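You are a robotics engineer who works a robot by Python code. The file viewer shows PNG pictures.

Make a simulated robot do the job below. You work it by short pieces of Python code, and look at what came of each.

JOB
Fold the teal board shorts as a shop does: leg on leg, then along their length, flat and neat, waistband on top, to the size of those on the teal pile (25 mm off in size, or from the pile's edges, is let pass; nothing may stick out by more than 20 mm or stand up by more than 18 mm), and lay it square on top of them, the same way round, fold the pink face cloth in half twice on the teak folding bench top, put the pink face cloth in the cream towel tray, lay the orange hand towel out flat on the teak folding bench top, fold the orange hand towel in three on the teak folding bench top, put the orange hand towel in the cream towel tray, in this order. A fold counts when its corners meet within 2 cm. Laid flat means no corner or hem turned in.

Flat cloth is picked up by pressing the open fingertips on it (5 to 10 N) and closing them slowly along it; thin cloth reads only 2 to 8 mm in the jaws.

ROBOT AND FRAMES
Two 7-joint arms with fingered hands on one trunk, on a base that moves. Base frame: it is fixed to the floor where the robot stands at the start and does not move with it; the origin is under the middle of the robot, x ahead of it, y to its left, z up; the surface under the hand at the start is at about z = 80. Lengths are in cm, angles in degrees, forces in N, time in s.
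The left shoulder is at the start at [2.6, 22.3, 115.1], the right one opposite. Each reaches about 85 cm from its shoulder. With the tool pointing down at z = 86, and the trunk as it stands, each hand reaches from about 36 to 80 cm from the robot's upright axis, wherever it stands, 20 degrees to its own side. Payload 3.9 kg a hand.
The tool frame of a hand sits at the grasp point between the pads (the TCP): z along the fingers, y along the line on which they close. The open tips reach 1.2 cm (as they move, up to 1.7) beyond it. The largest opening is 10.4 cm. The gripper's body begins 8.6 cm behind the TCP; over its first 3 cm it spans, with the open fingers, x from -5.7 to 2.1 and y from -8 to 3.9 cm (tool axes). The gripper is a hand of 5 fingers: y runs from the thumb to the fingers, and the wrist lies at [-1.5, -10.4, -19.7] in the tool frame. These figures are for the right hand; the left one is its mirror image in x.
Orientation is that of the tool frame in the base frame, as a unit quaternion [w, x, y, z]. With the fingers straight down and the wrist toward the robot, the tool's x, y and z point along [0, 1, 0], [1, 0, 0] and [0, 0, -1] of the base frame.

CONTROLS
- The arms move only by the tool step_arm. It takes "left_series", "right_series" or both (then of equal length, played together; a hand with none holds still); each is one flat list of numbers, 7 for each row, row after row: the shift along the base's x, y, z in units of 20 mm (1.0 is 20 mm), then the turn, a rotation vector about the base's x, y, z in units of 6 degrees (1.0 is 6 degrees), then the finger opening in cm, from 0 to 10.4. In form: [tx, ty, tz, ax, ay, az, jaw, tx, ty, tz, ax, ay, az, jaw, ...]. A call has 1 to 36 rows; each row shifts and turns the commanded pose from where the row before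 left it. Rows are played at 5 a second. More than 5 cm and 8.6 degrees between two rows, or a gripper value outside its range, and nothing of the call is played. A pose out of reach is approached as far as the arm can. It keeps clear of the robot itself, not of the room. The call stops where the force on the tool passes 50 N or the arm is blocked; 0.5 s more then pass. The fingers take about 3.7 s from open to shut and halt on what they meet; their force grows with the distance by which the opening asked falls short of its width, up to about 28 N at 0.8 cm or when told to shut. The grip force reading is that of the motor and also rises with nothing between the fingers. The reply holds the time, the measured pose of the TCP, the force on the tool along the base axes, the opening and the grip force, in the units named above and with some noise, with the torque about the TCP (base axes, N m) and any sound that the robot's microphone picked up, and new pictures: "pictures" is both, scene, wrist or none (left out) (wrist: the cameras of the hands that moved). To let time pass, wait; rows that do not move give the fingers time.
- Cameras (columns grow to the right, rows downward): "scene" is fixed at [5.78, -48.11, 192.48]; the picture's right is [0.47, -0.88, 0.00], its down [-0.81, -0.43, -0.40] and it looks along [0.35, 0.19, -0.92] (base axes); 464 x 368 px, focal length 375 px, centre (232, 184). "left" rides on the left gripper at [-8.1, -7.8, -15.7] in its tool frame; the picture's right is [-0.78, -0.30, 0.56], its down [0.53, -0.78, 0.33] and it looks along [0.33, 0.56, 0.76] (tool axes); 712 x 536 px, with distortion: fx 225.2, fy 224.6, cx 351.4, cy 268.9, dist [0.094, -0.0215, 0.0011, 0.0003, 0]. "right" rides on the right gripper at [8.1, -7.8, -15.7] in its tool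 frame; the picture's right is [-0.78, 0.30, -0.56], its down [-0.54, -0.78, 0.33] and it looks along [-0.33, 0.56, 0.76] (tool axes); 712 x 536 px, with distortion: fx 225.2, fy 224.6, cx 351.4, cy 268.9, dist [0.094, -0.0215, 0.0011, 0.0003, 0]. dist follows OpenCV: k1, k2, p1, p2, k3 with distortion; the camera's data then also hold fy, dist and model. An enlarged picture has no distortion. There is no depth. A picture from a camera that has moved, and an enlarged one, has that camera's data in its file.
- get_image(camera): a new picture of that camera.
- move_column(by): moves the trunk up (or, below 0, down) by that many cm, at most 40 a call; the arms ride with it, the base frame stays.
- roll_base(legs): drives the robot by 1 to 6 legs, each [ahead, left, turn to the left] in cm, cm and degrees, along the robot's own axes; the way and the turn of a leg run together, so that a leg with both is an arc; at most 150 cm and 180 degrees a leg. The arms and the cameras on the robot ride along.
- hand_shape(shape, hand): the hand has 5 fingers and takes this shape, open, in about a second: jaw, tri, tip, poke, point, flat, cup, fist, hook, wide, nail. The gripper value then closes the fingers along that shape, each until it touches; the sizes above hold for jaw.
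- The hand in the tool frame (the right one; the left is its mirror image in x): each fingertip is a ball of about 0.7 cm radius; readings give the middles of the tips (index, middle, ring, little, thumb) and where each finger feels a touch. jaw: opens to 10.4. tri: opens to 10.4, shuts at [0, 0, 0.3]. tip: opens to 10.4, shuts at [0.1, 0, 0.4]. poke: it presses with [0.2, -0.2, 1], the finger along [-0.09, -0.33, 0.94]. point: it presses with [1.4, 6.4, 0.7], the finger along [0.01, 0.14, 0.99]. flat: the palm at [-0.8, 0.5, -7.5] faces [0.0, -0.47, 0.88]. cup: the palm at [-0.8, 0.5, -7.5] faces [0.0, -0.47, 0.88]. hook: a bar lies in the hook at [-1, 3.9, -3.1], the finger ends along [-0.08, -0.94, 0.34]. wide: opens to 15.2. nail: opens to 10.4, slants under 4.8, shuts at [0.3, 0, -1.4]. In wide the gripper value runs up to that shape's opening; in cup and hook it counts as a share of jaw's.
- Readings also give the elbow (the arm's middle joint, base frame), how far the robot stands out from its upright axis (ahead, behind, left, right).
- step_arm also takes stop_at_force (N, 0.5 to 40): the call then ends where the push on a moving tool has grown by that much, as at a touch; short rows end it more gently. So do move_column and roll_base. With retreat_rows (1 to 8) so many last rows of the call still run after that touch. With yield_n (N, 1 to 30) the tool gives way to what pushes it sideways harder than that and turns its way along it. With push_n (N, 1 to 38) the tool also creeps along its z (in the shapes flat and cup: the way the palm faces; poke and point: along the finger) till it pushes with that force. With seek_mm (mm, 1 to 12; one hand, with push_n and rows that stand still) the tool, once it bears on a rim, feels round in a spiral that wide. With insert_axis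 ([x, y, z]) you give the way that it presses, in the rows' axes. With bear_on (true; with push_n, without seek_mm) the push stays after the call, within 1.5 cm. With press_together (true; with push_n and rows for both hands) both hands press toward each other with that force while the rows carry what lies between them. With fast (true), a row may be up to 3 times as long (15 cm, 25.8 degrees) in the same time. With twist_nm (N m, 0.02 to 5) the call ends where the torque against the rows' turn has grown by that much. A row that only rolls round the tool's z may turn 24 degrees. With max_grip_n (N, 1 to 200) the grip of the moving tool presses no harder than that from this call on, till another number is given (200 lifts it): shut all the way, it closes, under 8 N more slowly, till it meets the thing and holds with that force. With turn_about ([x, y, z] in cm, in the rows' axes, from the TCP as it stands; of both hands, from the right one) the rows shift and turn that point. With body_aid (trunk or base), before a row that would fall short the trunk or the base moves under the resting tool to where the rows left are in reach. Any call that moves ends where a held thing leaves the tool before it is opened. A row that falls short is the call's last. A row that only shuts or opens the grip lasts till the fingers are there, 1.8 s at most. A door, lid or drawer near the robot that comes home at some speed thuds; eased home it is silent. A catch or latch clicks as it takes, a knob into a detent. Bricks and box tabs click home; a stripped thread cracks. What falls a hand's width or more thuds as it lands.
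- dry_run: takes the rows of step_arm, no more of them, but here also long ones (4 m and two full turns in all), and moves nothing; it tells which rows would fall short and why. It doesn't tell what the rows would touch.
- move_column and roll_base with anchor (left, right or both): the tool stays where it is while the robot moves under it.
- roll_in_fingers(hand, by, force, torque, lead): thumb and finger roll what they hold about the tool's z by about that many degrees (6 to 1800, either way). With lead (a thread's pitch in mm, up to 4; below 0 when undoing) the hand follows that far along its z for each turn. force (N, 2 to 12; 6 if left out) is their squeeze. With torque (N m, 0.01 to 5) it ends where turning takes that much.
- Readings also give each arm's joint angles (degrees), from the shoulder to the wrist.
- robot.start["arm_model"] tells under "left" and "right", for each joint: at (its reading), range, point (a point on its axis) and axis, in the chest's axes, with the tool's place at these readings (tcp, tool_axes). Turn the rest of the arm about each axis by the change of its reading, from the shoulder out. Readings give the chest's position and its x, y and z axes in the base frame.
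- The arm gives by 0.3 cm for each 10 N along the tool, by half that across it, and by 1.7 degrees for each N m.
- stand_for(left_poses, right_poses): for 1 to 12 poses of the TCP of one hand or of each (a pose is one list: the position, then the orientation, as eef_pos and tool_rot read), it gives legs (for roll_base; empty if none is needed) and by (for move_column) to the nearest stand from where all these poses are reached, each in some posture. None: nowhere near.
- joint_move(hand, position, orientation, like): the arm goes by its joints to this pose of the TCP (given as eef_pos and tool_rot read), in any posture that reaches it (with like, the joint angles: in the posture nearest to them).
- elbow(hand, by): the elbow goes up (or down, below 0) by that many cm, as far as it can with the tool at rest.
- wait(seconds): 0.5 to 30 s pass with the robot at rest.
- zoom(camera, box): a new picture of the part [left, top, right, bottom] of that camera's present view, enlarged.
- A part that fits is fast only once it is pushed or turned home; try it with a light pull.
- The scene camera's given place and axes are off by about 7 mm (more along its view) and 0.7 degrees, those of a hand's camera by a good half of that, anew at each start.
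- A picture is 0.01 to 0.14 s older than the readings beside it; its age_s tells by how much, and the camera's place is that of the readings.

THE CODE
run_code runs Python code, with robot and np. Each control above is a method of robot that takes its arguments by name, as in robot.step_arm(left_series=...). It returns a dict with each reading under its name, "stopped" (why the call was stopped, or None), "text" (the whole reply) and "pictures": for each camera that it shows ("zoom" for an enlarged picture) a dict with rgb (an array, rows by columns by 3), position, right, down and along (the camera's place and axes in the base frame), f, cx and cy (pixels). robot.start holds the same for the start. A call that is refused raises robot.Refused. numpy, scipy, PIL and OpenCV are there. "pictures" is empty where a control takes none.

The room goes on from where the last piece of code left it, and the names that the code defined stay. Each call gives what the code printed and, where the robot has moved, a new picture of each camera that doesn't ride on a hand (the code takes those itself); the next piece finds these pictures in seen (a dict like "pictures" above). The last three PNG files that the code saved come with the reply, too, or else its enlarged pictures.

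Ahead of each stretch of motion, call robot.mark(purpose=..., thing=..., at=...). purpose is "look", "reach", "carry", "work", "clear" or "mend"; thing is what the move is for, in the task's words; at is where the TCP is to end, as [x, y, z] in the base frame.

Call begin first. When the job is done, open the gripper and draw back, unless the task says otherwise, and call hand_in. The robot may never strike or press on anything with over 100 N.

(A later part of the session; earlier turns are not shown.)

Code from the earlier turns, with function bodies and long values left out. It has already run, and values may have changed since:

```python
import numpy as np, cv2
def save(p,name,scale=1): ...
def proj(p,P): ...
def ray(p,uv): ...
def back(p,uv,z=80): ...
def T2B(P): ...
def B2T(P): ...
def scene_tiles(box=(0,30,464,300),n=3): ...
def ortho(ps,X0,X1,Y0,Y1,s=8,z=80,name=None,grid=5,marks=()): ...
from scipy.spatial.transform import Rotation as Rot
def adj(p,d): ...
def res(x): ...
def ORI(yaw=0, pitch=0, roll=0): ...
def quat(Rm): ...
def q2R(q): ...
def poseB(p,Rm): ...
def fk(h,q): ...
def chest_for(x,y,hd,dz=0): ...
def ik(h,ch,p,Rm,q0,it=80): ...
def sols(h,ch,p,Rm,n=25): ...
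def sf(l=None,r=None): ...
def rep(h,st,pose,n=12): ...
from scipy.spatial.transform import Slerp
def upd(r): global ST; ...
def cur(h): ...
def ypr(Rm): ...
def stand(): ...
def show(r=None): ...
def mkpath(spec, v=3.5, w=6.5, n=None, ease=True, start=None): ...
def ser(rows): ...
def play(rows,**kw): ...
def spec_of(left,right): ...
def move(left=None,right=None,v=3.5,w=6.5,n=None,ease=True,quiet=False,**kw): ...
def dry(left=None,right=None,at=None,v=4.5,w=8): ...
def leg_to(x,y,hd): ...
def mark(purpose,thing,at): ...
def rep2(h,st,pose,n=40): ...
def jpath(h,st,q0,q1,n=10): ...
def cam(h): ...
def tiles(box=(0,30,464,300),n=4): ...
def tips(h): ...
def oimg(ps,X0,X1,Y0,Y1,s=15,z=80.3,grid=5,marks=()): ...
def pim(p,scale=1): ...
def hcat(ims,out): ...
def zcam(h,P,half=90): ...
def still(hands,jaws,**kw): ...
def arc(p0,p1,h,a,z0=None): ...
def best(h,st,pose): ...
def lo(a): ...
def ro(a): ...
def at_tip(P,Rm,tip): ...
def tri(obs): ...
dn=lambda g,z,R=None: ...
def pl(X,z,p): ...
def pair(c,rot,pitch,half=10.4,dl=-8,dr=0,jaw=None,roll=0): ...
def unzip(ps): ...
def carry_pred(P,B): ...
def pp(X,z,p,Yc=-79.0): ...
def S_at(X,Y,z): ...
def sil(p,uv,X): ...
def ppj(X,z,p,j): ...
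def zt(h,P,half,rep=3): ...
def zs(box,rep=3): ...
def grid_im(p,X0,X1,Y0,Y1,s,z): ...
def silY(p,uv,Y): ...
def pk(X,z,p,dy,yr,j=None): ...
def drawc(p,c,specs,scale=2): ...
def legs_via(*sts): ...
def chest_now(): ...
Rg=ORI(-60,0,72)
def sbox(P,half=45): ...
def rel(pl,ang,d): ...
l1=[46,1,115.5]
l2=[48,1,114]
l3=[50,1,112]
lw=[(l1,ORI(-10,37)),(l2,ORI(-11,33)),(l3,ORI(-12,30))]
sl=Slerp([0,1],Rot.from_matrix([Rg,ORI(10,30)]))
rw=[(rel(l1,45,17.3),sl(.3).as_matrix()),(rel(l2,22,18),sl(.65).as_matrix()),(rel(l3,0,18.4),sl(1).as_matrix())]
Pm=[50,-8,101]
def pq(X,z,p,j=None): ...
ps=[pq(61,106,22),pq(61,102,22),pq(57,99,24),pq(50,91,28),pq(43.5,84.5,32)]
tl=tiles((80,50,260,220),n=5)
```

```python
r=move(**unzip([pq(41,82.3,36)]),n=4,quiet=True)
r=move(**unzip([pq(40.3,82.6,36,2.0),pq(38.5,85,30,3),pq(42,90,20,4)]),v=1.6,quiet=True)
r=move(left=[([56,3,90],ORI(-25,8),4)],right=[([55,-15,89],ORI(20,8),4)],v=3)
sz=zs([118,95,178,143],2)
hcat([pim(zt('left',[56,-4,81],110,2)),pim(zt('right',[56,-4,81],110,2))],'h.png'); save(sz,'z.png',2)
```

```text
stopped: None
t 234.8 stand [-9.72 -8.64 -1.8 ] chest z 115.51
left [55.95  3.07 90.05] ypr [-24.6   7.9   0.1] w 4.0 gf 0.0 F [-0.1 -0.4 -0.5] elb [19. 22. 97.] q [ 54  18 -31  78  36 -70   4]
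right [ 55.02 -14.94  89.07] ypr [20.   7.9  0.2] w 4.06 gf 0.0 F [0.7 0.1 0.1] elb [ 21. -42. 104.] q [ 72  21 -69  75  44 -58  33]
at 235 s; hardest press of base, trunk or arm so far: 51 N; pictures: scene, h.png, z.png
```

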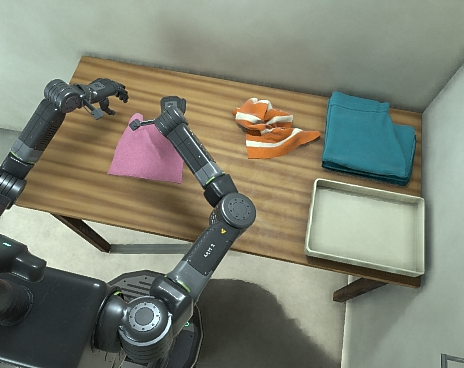

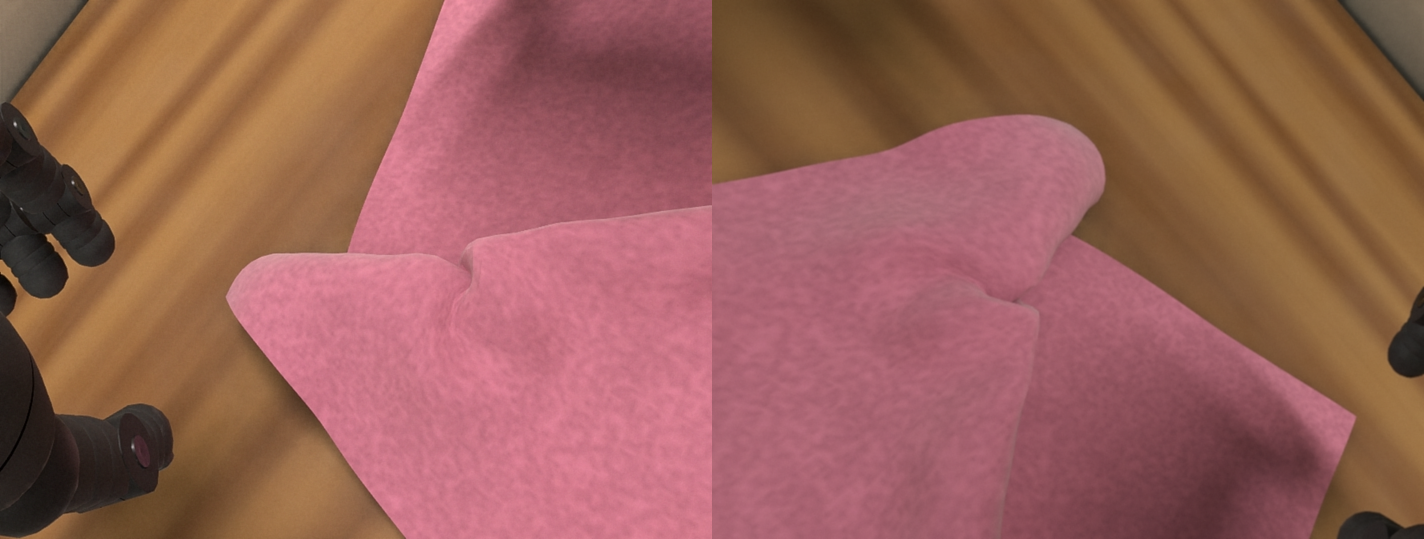

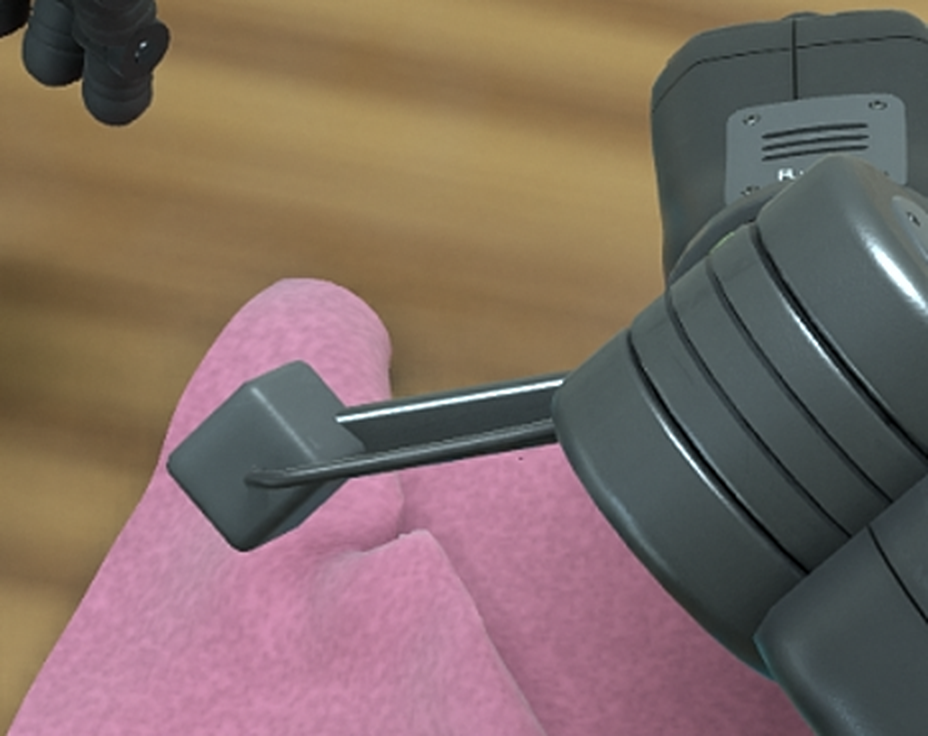

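```python
La=cam('left');Ra=cam('right')
hcat([oimg(La,34,68,-25,9,s=20,z=81.0),oimg(Ra,34,68,-25,9,s=20,z=81.0)],'o.png')
a=zcam('left',[56,-4,81],110);b=zcam('right',[56,-4,81],110)
print(tri([(a,(470,270)),(b,(1012-712,299))]),tri([(a,(230,297)),(sz,(290/2,280/2))]))
```

```text
(array([52.68, -4.97, 83.59]), [8.7, 9.0]) (array([59.81, -0.29, 81.32]), [4.7, 3.6])
at 235 s; hardest press of base, trunk or arm so far: 51 N; pictures: o.png
```

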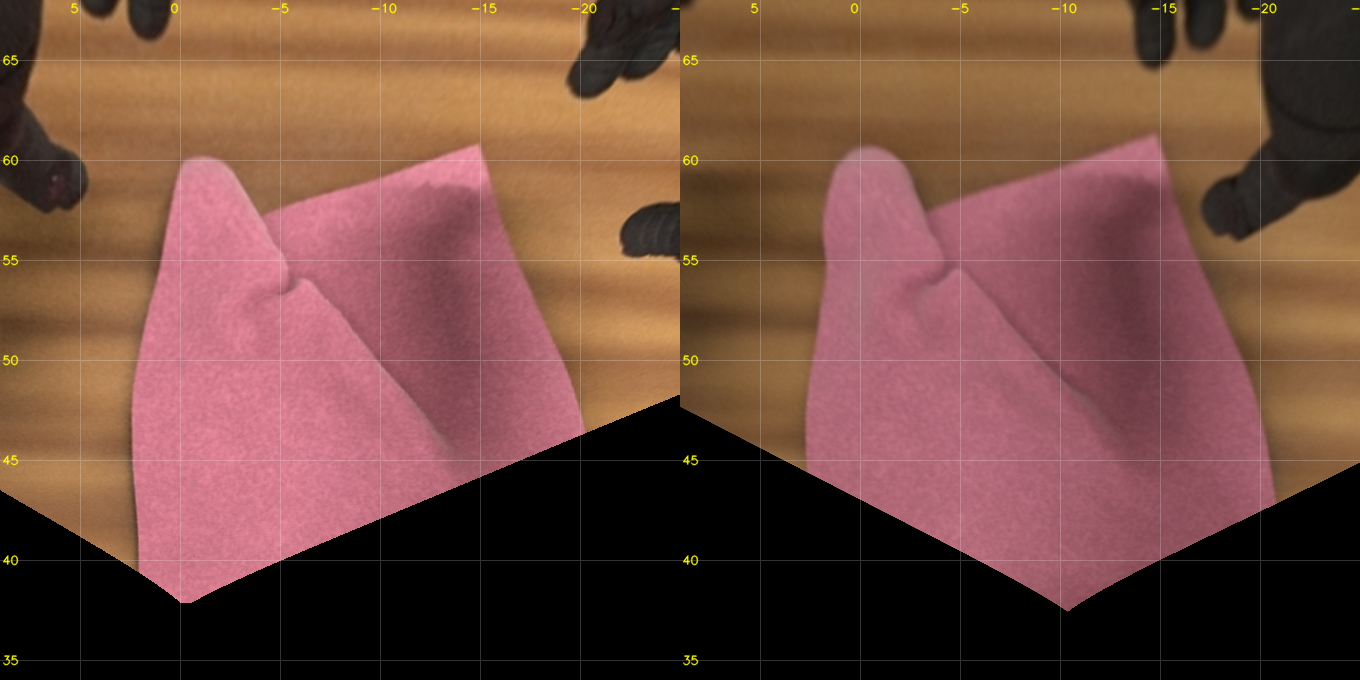

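```python
Rl=ORI(-28,0);Rr=ORI(25,0)
lw=[([53.2,0.7,82.6],Rl,1.0)];rw=[([57,-13.2,82.2],Rr,1.0)]
dry(left=lw,right=rw)
r=move(left=lw,right=rw,v=2.5,quiet=True)
r=still(['left','right'],[1.0]*5,push_n=7); show(r)
pl_,pr_=cur('left')[0],cur('right')[0]
r=move(left=[(pl_+[0.6,1.5,0],Rl)],right=[(pr_+[0.7,-4,0],ORI(18,0))],n=8,push_n=7); print([l for l in r['text'].split('\n') if 'force' in l])
hcat([pim(zcam('left',[56,-6,81],170)),pim(zcam('right',[56,-6,81],170))],'h.png')
```

```text
rows 2 every row is in reach
stopped: None
t 238.7 stand [-9.72 -8.64 -1.8 ] chest z 115.52
left [53.22  0.61 81.5 ] ypr [-28.3   0.4  -0. ] w 0.42 gf 0.5 F [-0.2 -0.5  4.8] elb [18. 20. 95.] q [ 50  15 -35  72  35 -68   1]
right [ 56.98 -13.21  81.52] ypr [25.   0.4 -0.2] w 0.86 gf 0.1 F [ 0.4 -1.1  7.9] elb [ 23. -35. 103.] q [ 70  10 -70  51  54 -51  14]
stopped: None
t 240.9 stand [-9.72 -8.64 -1.8 ] chest z 115.51
left [53.79  1.87 81.27] ypr [-28.1   0.2  -0.1] w 0.45 gf 1.0 F [-1.3 -2.7  6.1] elb [18. 21. 95.] q [ 50  16 -34  70  36 -67  -1]
right [ 57.66 -17.06  81.43] ypr [18.2  0.2  0.3] w 1.31 gf 12.8 F [0.2 1.7 5.1] elb [ 22. -37. 103.] q [ 70  13 -69  53  51 -52  20]
['left_ft_force: [-0.5, -2.9, 6.1]', 'left_finger_force: 1.0', 'right_ft_force: [-0.3, 1.7, 5.1]', 'right_finger_force: 12.8']
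at 241 s; hardest press of base, trunk or arm so far: 51 N; pictures: scene, h.png
```

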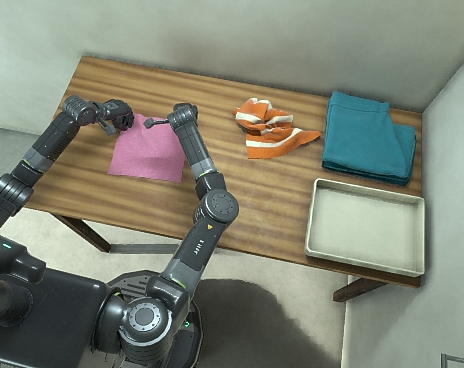

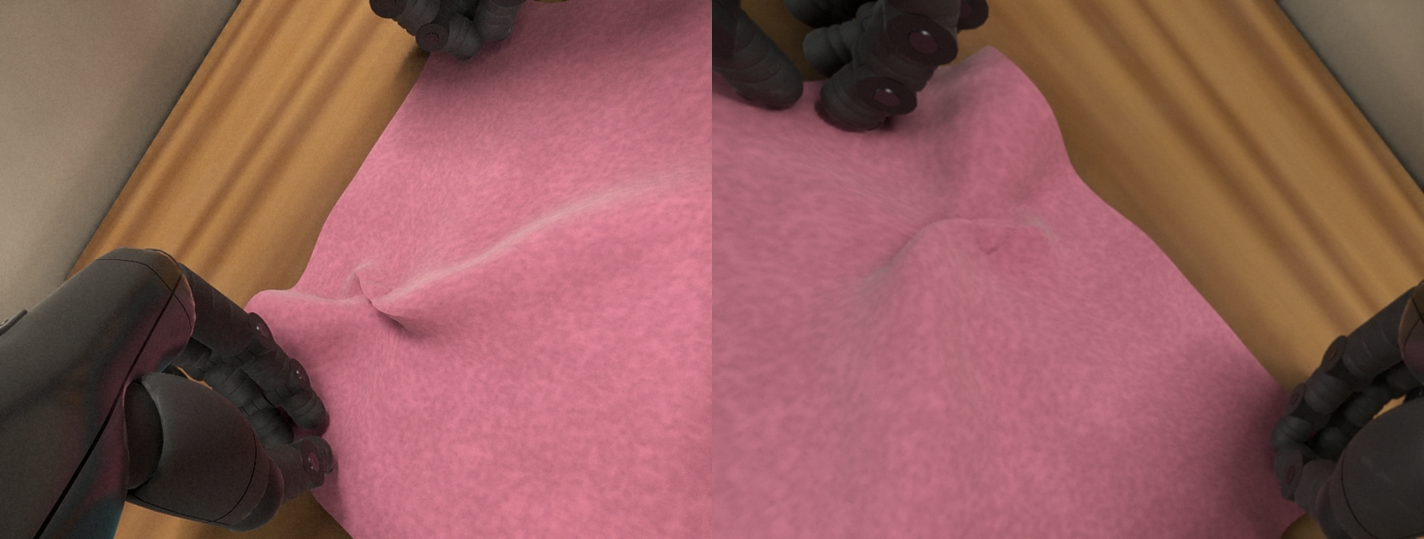

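```python
pl_,pr_=cur('left')[0],cur('right')[0]
r=move(left=[(pl_+[0.2,1.0,0],Rl)],right=[(pr_+[0.2,-1.7,0],ORI(16,0))],n=8,push_n=12); print([l for l in r['text'].split('\n') if 'force' in l])
hcat([pim(zcam('left',[56,-4,81],120)),pim(zcam('right',[56,-4,81],120))],'h.png')
tl=tiles((80,70,220,200),n=6)
hcat([oimg(tl,30,70,-28,10,s=20,z=80.4)],'o.png')
```

```text
stopped: None
t 243.4 stand [-9.72 -8.64 -1.8 ] chest z 115.52
left [53.99  2.61 81.22] ypr [-27.8   0.3  -0.1] w 0.45 gf 0.4 F [-0.2 -7.3 11.6] elb [18. 21. 95.] q [ 51  16 -34  69  37 -67  -2]
right [ 57.82 -18.26  81.37] ypr [16.3  0.3  0.3] w 0.42 gf 0.2 F [-0.3  7.8 12. ] elb [ 22. -38. 103.] q [ 70  14 -68  52  50 -52  21]
['left_ft_force: [1.8, -7.1, 11.6]', 'left_finger_force: 0.4', 'right_ft_force: [-2.4, 7.4, 12.0]', 'right_finger_force: 0.2']
at 243 s; hardest press of base, trunk or arm so far: 51 N; pictures: scene, h.png, o.png
```

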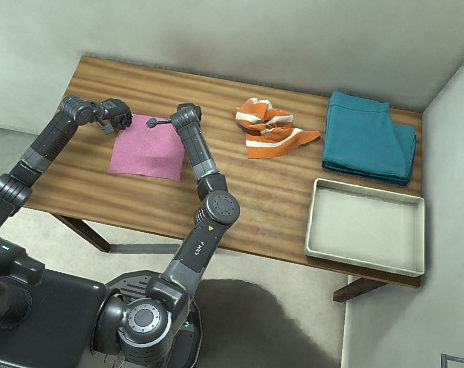

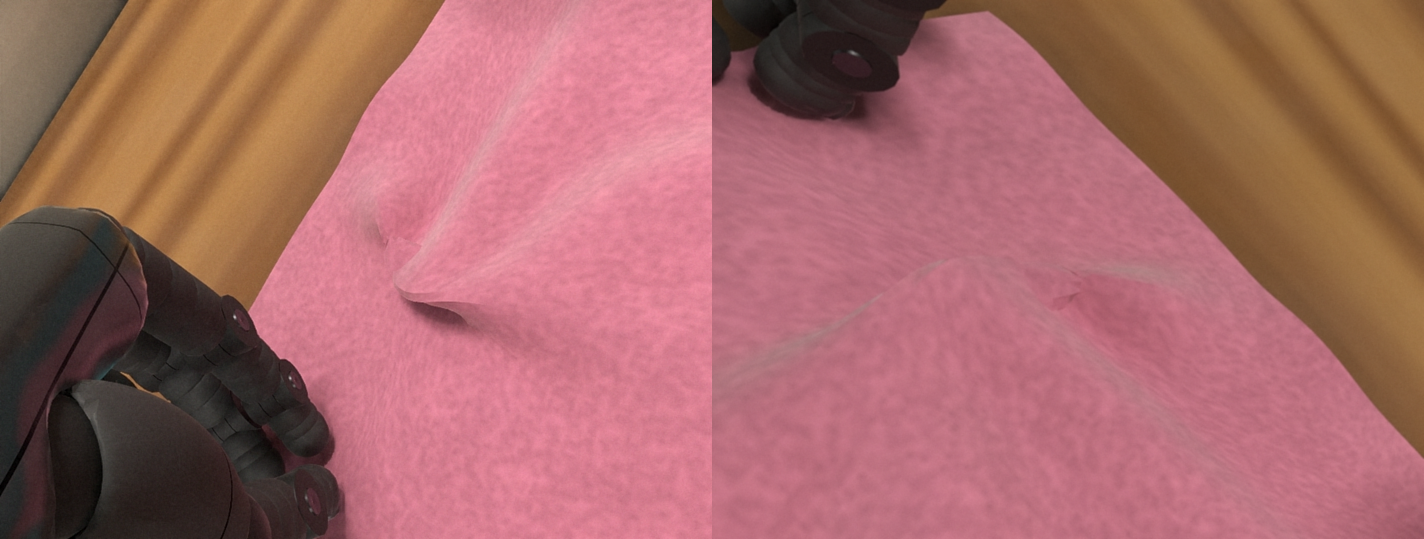

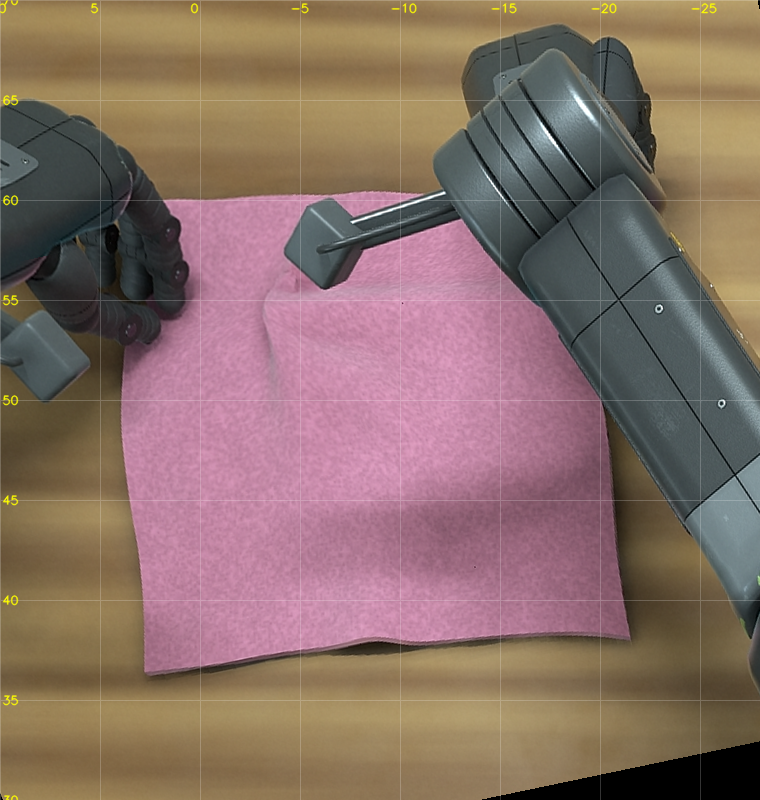

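```python
pl_,pr_=cur('left')[0],cur('right')[0]
r=still(['left','right'],[1.0]*3,push_n=22)
r=move(left=[(pl_+[-0.1,0.9,-0.3],Rl)],right=[(pr_+[0.1,-1.1,-0.3],ORI(16,0))],n=6,push_n=22); show(r)
hcat([pim(zcam('left',[56,-4,81],120)),pim(zcam('right',[56,-4,81],120))],'h.png')
```

```text
stopped: None
t 245.8 stand [-9.72 -8.64 -1.8 ] chest z 115.52
left [53.88  3.08 81.22] ypr [-28.3   0.8  -0.3] w 0.48 gf 0.3 F [ -0.4 -13.5  22.3] elb [18. 21. 95.] q [ 50  17 -34  69  38 -66  -3]
right [ 57.87 -18.76  81.32] ypr [16.2  0.1  0.8] w 0.48 gf 0.9 F [-0.7 14.1 23.1] elb [ 22. -38. 103.] q [ 69  14 -68  51  51 -52  20]
stopped: None
t 245.8 stand [-9.72 -8.64 -1.8 ] chest z 115.52
left [53.88  3.08 81.22] ypr [-28.3   0.8  -0.3] w 0.48 gf 0.3 F [ -0.4 -13.5  22.3] elb [18. 21. 95.] q [ 50  17 -34  69  38 -66  -3]
right [ 57.87 -18.76  81.32] ypr [16.2  0.1  0.8] w 0.48 gf 0.9 F [-0.7 14.1 23.1] elb [ 22. -38. 103.] q [ 69  14 -68  51  51 -52  20]
at 246 s; hardest press of base, trunk or arm so far: 51 N; pictures: scene, h.png
```

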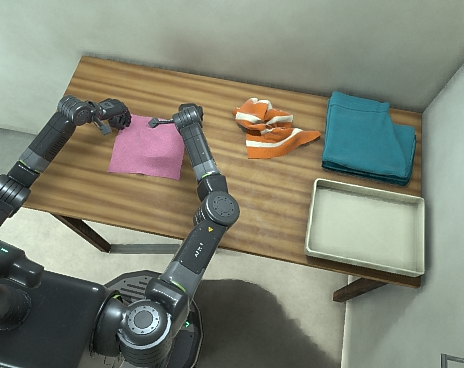

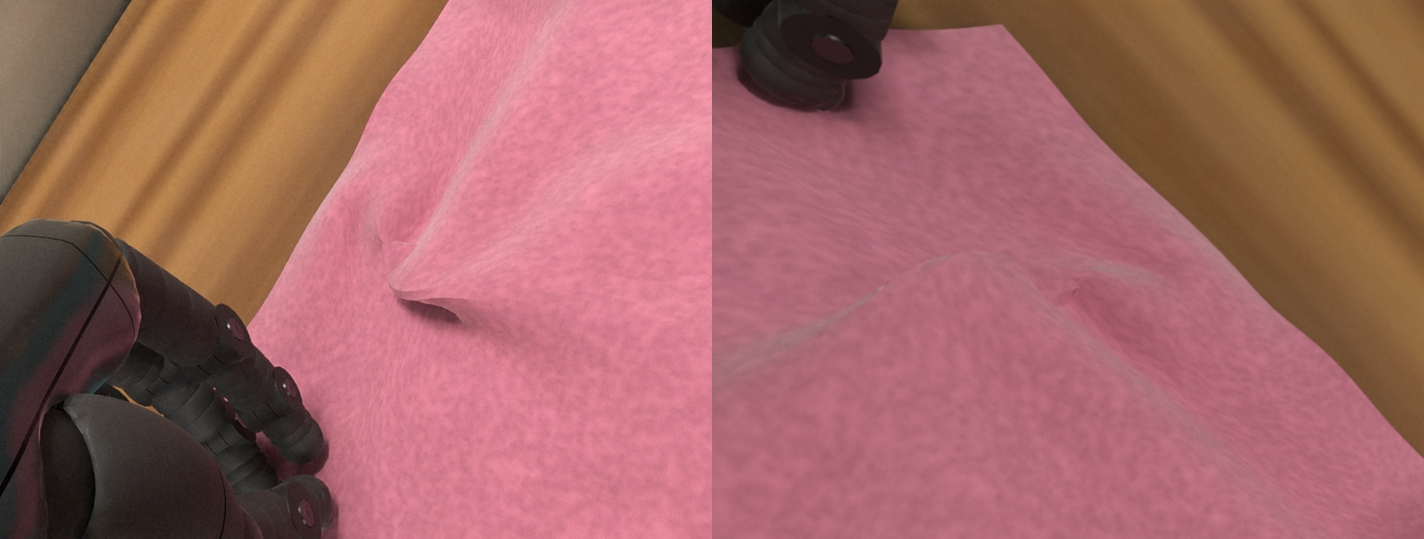

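```python
pl_,pr_=cur('left')[0],cur('right')[0]
r=move(left=[(pl_+[0,-0.6,0.1],Rl),(pl_+[-0.3,-0.6,2.0],Rl),([50,3,87],ORI(-18,4),4)],right=[(pr_+[0,0.7,0.1],ORI(16,0)),(pr_+[-0.3,0.7,2],ORI(16,0)),([51,-19,87],ORI(14,4),4)],v=1.2)
La=cam('left');Ra=cam('right')
tl=tiles((80,70,220,200),n=6)
hcat([oimg(tl,32,66,-25,9,s=14,z=80.4),oimg(La,32,66,-25,9,s=14,z=80.4),oimg(Ra,32,66,-25,9,s=14,z=80.4)],'o.png')
hcat([pim(zcam('left',[54,-5,81],130)),pim(zcam('right',[54,-5,81],130))],'h.png')
```

```text
stopped: None
t 248.5 stand [-9.72 -8.64 -1.8 ] chest z 115.52
left [49.92  3.89 85.15] ypr [-17.7   1.8   0.7] w 3.84 gf 0.0 F [ 0.2 -0.3 -0.1] elb [16. 24. 93.] q [ 45  20 -32  90  28 -78  16]
right [ 51.07 -20.28  85.22] ypr [13.4  2.5 -1.5] w 3.71 gf 0.1 F [ 0.3  0.1 -0.2] elb [ 19. -45. 103.] q [ 66  28 -68  84  40 -64  40]
at 248 s; hardest press of base, trunk or arm so far: 51 N; pictures: scene, o.png, h.png
```

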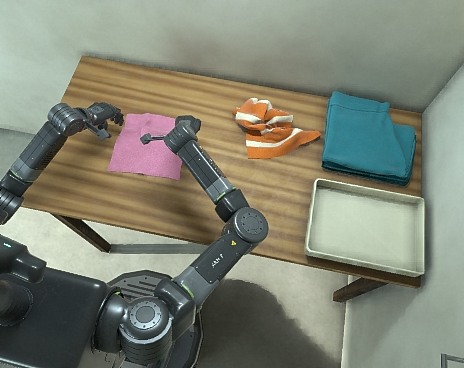

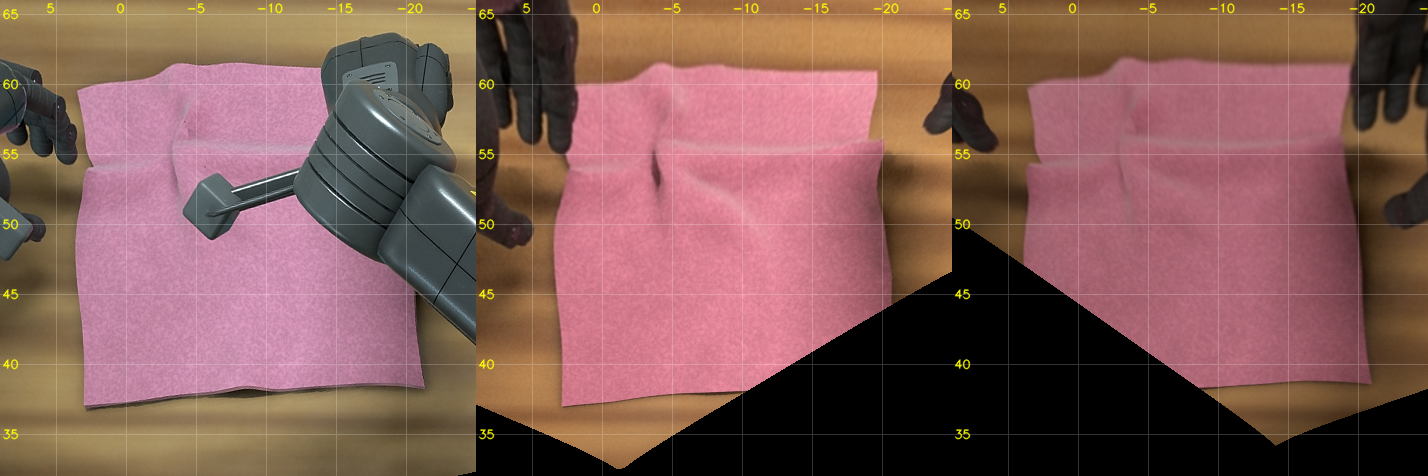

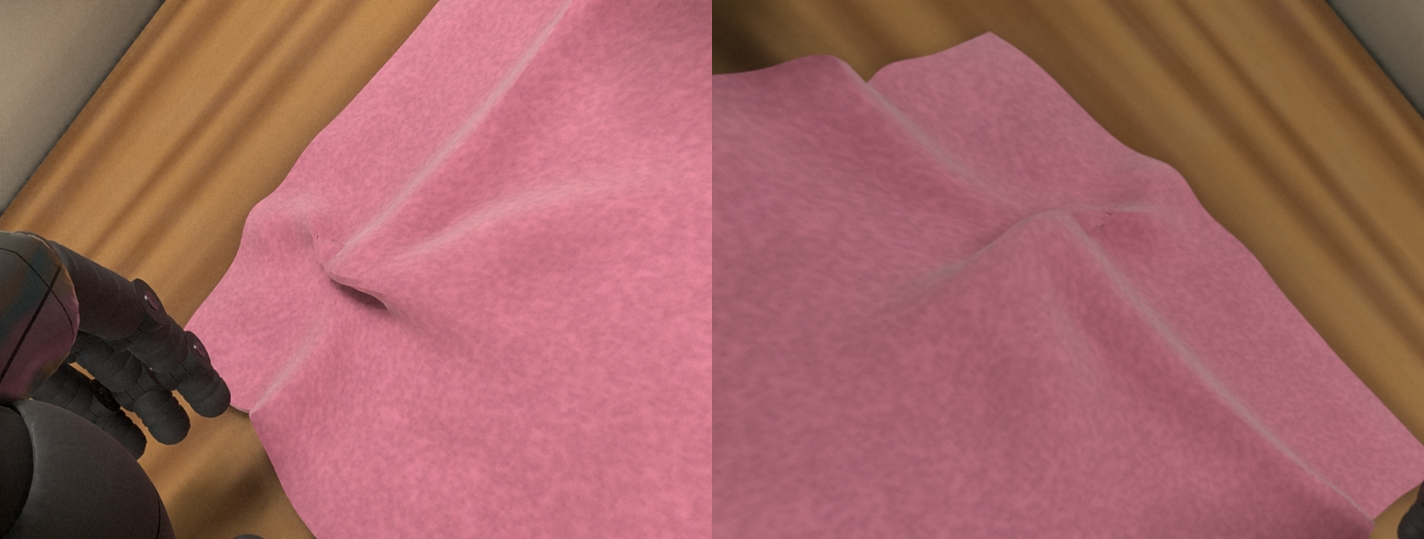

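```python
mark('reach','pink face cloth',[39.7,-9,81.3])
Rl=ORI(-9,0);Rr=ORI(15,0)
r=move(left=[([41,0.8,84.5],Rl,3.3),([39.05,0.3,82.0],Rl,3.3)],right=[([42,-18.8,84.5],Rr,3.3),([40.35,-18.3,82.0],Rr,3.3)],v=2.5,quiet=True)
r=still(['left','right'],[3.3]*4,push_n=6); show(r)
r=still(['left','right'],list(np.linspace(2.9,0,8))+[0],push_n=6,max_grip_n=12); show(r)
hcat([pim(zcam('left',cur('left')[0],100)),pim(zcam('right',cur('right')[0],100))],'h.png')
La=cam('left');Ra=cam('right')
tl=tiles((80,70,220,200),n=6)
hcat([oimg(tl,32,66,-25,9,s=14,z=80.4),oimg(La,32,66,-25,9,s=14,z=80.4,marks=tips('left')),oimg(Ra,32,66,-25,9,s=14,z=80.4,marks=tips('right'))],'o.png')
```

```text
stopped: None
t 252.2 stand [-9.72 -8.64 -1.8 ] chest z 115.62
left [39.09  0.33 81.29] ypr [-9.   0.5  0.1] w 3.36 gf 0.0 F [ 0.8 -0.6  4.6] elb [10. 23. 88.] q [ 30  20 -37 110  13 -87  34]
right [ 40.4  -18.25  81.48] ypr [14.9  0.5 -0.2] w 3.26 gf 0.0 F [ 1.  -0.9  4.3] elb [ 15. -48. 100.] q [ 57  34 -71 105  33 -70  52]
stopped: None
t 255.3 stand [-9.72 -8.64 -1.8 ] chest z 115.61
left [39.12  0.34 81.17] ypr [-9.   0.6  0. ] w 1.22 gf 12.0 F [ 1.8 -0.4  6.2] elb [ 9. 23. 88.] q [ 30  20 -37 110  13 -87  34]
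right [ 40.45 -18.23  81.35] ypr [15.   0.8 -0.1] w 1.02 gf 12.2 F [ 1.6 -0.   7.4] elb [ 15. -48. 100.] q [ 57  34 -71 105  32 -70  52]
at 255 s; hardest press of base, trunk or arm so far: 51 N; pictures: scene, h.png, o.png
```

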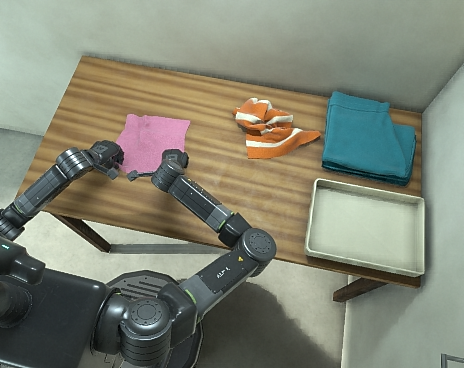

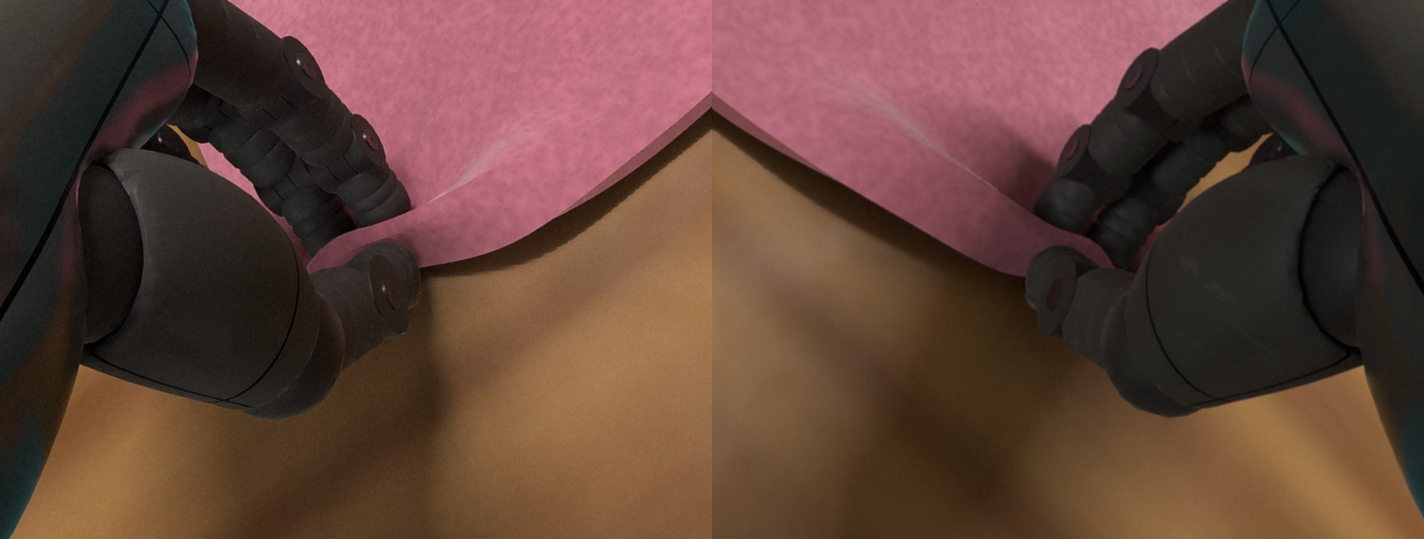

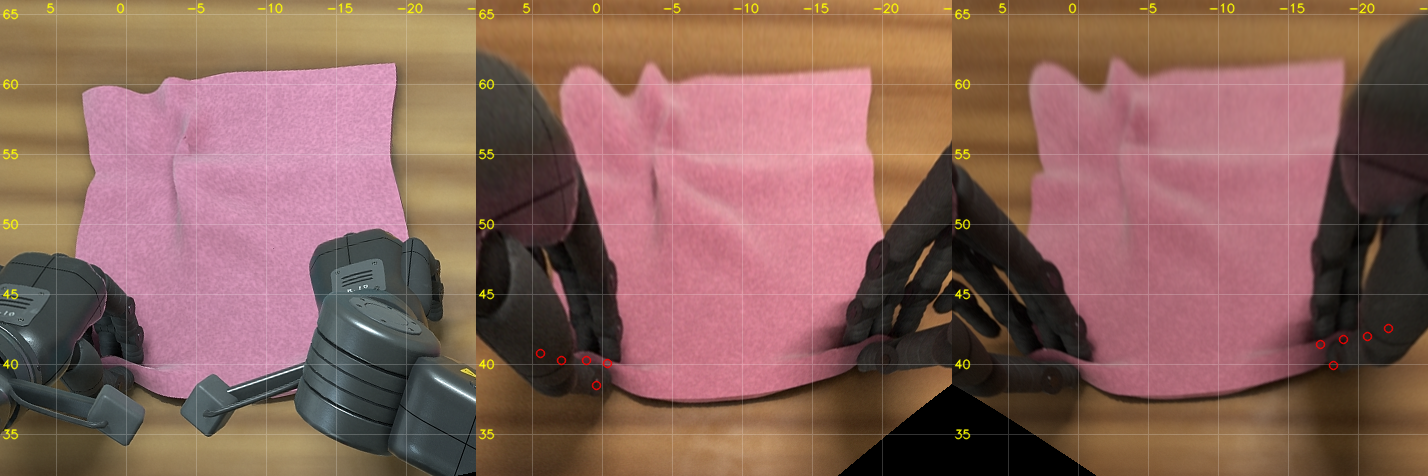

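```python
def pf(u,z,p,j=None):
    l=np.array([39.12,0.34])*(1-u)+u*np.array([56.2,1.35]); r_=np.array([40.45,-18.23])*(1-u)+u*np.array([58.1,-17.15])
    return ([*l,z],ORI(-9+2*u,p),j),([*r_,z],ORI(15,p),j)
ps=[pf(.17,85.3,0),pf(.48,88.8,-3),pf(.8,85.7,-7),pf(.98,83.0,-9)]
dry(**unzip(ps))
mark('work','pink face cloth',[57,-8,83])
r=move(**unzip(ps),v=1.9)
hcat([pim(zcam('left',[55,-6,82],190)),pim(zcam('right',[55,-9,82],190))],'h.png')
La=cam('left');Ra=cam('right')
tl=tiles((80,70,220,200),n=6)
hcat([oimg(tl,40,66,-25,9,s=14,z=80.8),oimg(La,40,66,-25,9,s=14,z=80.8,marks=tips('left')),oimg(Ra,40,66,-25,9,s=14,z=80.8,marks=tips('right'))],'o.png')
```

```text
rows 5 every row is in reach
stopped: None
t 258.7 stand [-9.72 -8.64 -1.8 ] chest z 115.61
left [55.83  1.31 82.68] ypr [-7.3 -9.5  0.3] w 1.06 gf 12.0 F [-0.2 -0.5  0. ] elb [21. 16. 98.] q [ 59   7 -33  57  23 -78  18]
right [ 57.76 -17.16  82.63] ypr [14.7 -9.7  0.3] w 0.8 gf 11.8 F [0.6 0.2 0.1] elb [ 24. -33. 106.] q [ 74   5 -65  38  54 -62  15]
at 259 s; hardest press of base, trunk or arm so far: 51 N; pictures: scene, h.png, o.png
```

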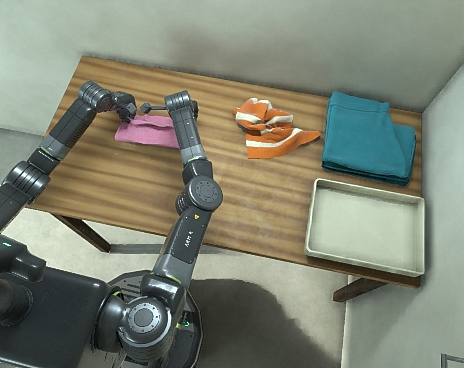

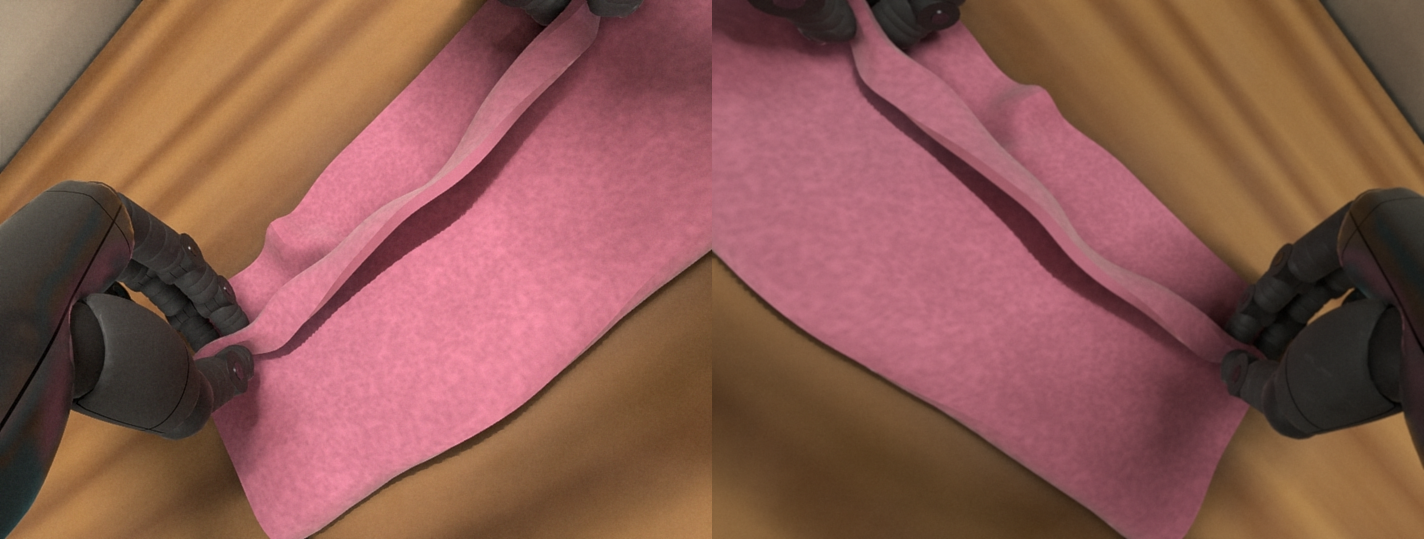

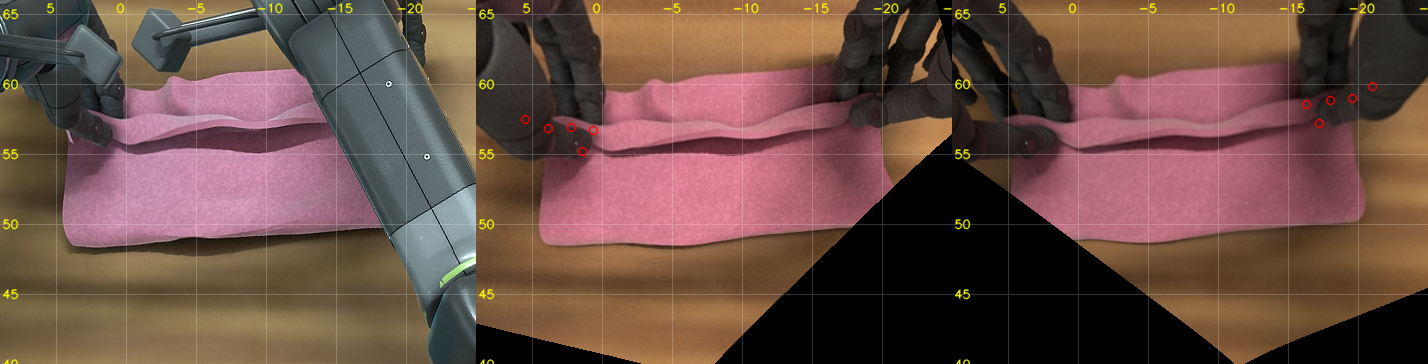

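```python
mark('clear','pink face cloth',[60,-8,87])
r=move(**unzip([pf(1.02,82.9,-9,3.0)]),n=3,quiet=True)
r=move(**unzip([pf(1.2,83.0,-6,3.0),pf(1.27,84.5,0,3.0),pf(1.2,88,5,3.0)]),v=1.3)
La=cam('left');Ra=cam('right')
hcat([pim(zcam('left',[55,-6,82],190)),pim(zcam('right',[55,-9,82],190))],'h.png')
tl=tiles((80,70,220,200),n=6)
hcat([oimg(tl,40,66,-25,9,s=14,z=80.8),oimg(La,40,66,-25,9,s=14,z=80.8,marks=tips('left')),oimg(Ra,40,66,-25,9,s=14,z=80.8,marks=tips('right'))],'o.png')
```

```text
stopped: None
t 262.8 stand [-9.72 -8.64 -1.8 ] chest z 115.56
left [59.64  1.55 88.04] ypr [-6.4  4.9 -0.1] w 3.1 gf 0.1 F [-0.1 -0.5 -0.1] elb [21. 17. 98.] q [ 58   9 -32  65  18 -71  21]
right [ 61.55 -16.92  88.01] ypr [14.9  4.7 -0.2] w 2.94 gf 0.1 F [ 0.6 -0.3  0.4] elb [ 24. -36. 107.] q [ 78  11 -72  49  53 -51  24]
at 263 s; hardest press of base, trunk or arm so far: 51 N; pictures: scene, h.png, o.png
```

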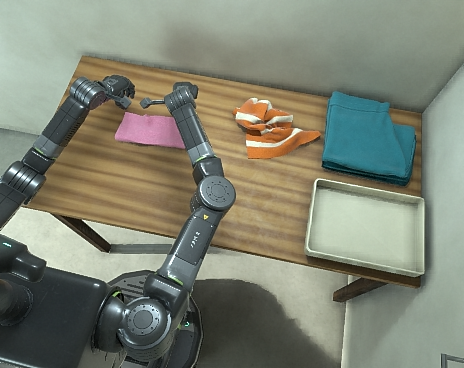

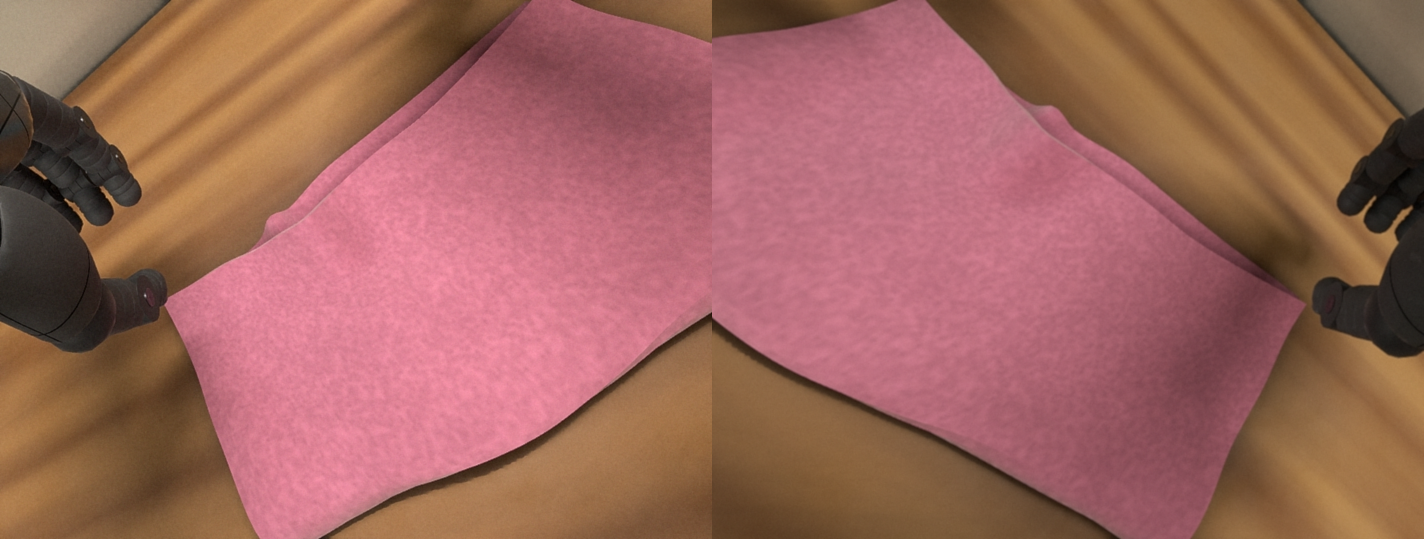

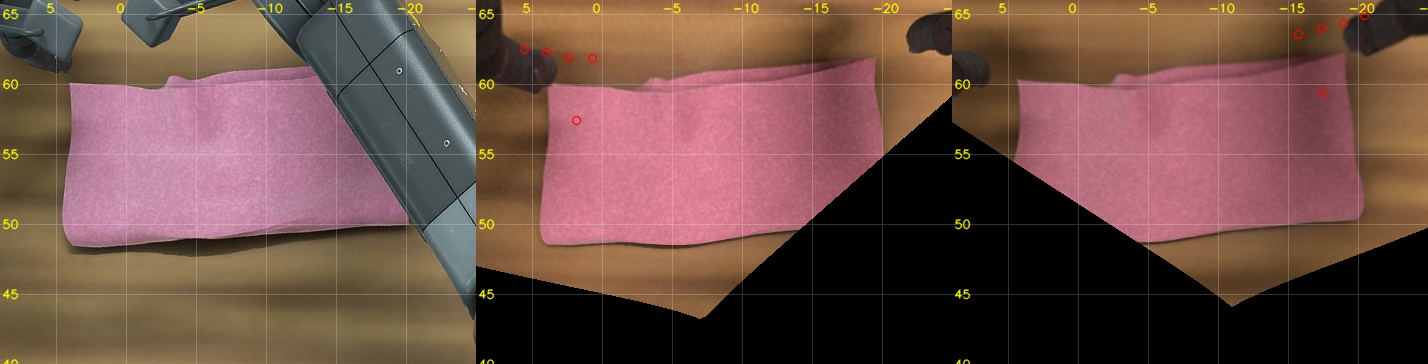

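```python
B=(1,-12,8)
mark('reach','pink face cloth',[57,-17.5,81.5])
lw=[([42,14,93],ORI(-25,15),3)]; rw=[([50,-24,89],ORI(50,3),4.0)]
r=move(left=lw,right=rw,quiet=True)
r=upd(robot.roll_base(legs=[leg_to(*B)])); show(r)
Rr=ORI(94,0)
dry(right=[([56.8,-17.5,82],Rr),([56,-8,89],ORI(90,-3)),([55,0.5,83],ORI(86,-9))])
r=move(right=[([56.8,-17.5,84.5],Rr,4.0)])
Ra=cam('right');tl=tiles((80,70,220,200),n=6)
hcat([oimg(tl,40,66,-25,9,s=18,z=80.8),oimg(Ra,40,66,-25,9,s=18,z=80.8,marks=tips('right'))],'o.png')
```

```text
stopped: None
t 266.8 stand [  0.76 -11.9    8.4 ] chest z 115.54
left [47.92 19.16 93.1 ] ypr [-15.2  15.1  -0. ] w 3.1 gf 0.0 F [-0.1 -0.4 -0.2] elb [ 9. 34. 94.] q [ 28  43 -13 117  48 -71   8]
right [ 62.39 -16.93  89.05] ypr [59.7  3.2 -0. ] w 3.97 gf 0.1 F [ 0.5  0.1 -0.2] elb [ 35. -48. 106.] q [ 72  36 -67  77  82 -57 -18]
rows 11 every row is in reach
stopped: None
t 269.2 stand [  0.76 -11.91   8.4 ] chest z 115.54
left [47.99 19.17 93.04] ypr [-15.1  15.   -0.2] w 3.1 gf 0.0 F [ 0.1 -0.5 -0.2] elb [ 9. 34. 94.] q [ 28  43 -13 117  48 -71   8]
right [ 56.93 -17.43  84.49] ypr [93.8 -0.1  0.2] w 3.97 gf 0.0 F [ 0.9 -0.   0.6] elb [ 35. -46. 104.] q [ 68  33 -65  70  97 -71 -58]
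at 269 s; hardest press of base, trunk or arm so far: 51 N; pictures: scene, o.png
```

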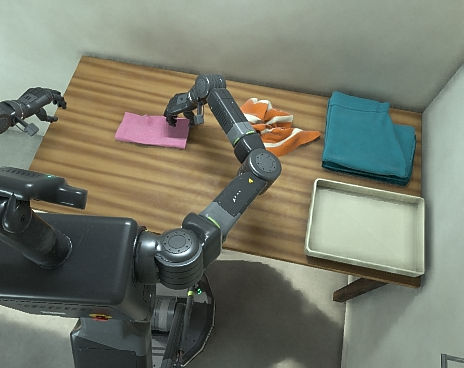

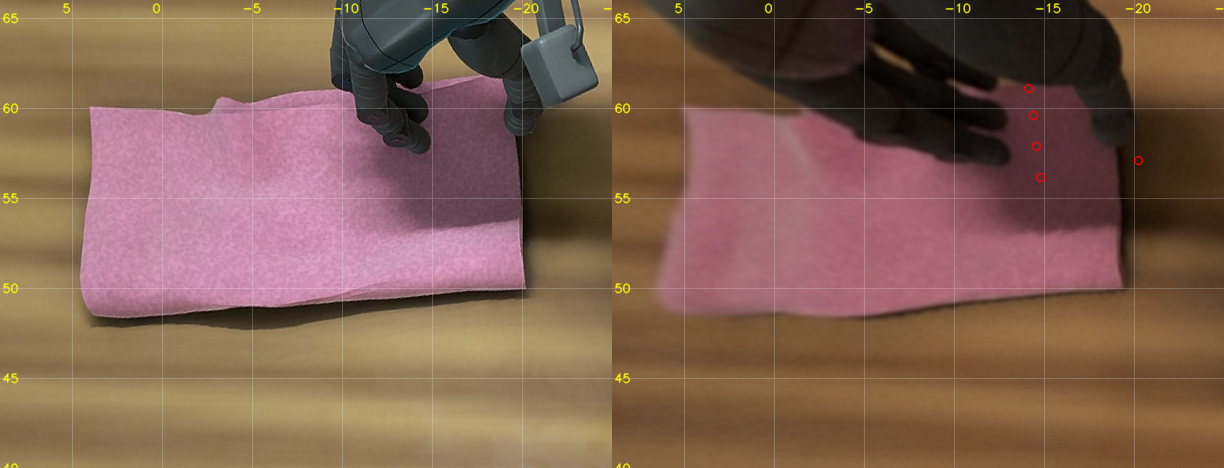

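```python
r=move(right=[([56.3,-17.15,82.2],Rr,4.0)],n=3,quiet=True)
r=still(['right'],[4.0]*4,push_n=7); show(r)
r=still(['right'],list(np.linspace(3.6,0,9))+[0],push_n=7,max_grip_n=14); show(r)
Ra=cam('right');tl=tiles((80,70,220,200),n=6)
hcat([pim(zcam('right',cur('right')[0],130)),pim(zcam('left',[55,-10,81],110))],'h.png')
hcat([oimg(tl,40,66,-25,9,s=18,z=80.8),oimg(Ra,40,66,-25,9,s=18,z=80.8,marks=tips('right'))],'o.png')
```

```text
stopped: None
t 271.2 stand [  0.76 -11.91   8.4 ] chest z 115.54
left [47.96 19.18 93.04] ypr [-15.1  15.   -0.2] w 3.1 gf 0.1 F [-0.  -0.4 -0.3] elb [ 9. 34. 94.] q [ 28  43 -13 116  48 -71   8]
right [ 56.29 -17.15  81.74] ypr [93.8  0.2 -0.3] w 4.0 gf 0.0 F [-0.1 -0.3  5.6] elb [ 34. -46. 102.] q [ 65  33 -65  71  96 -68 -59]
stopped: None
t 274.2 stand [  0.76 -11.91   8.4 ] chest z 115.54
left [47.96 19.21 93.05] ypr [-15.1  15.   -0.2] w 3.1 gf 0.1 F [ 0.1 -0.4 -0.3] elb [ 9. 34. 94.] q [ 28  43 -13 116  48 -71   8]
right [ 56.29 -17.02  81.59] ypr [93.8  0.4 -0.4] w 1.73 gf 14.3 F [-0.2  2.   7.5] elb [ 34. -46. 102.] q [ 64  33 -65  71  96 -68 -60]
at 274 s; hardest press of base, trunk or arm so far: 51 N; pictures: scene, h.png, o.png
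```

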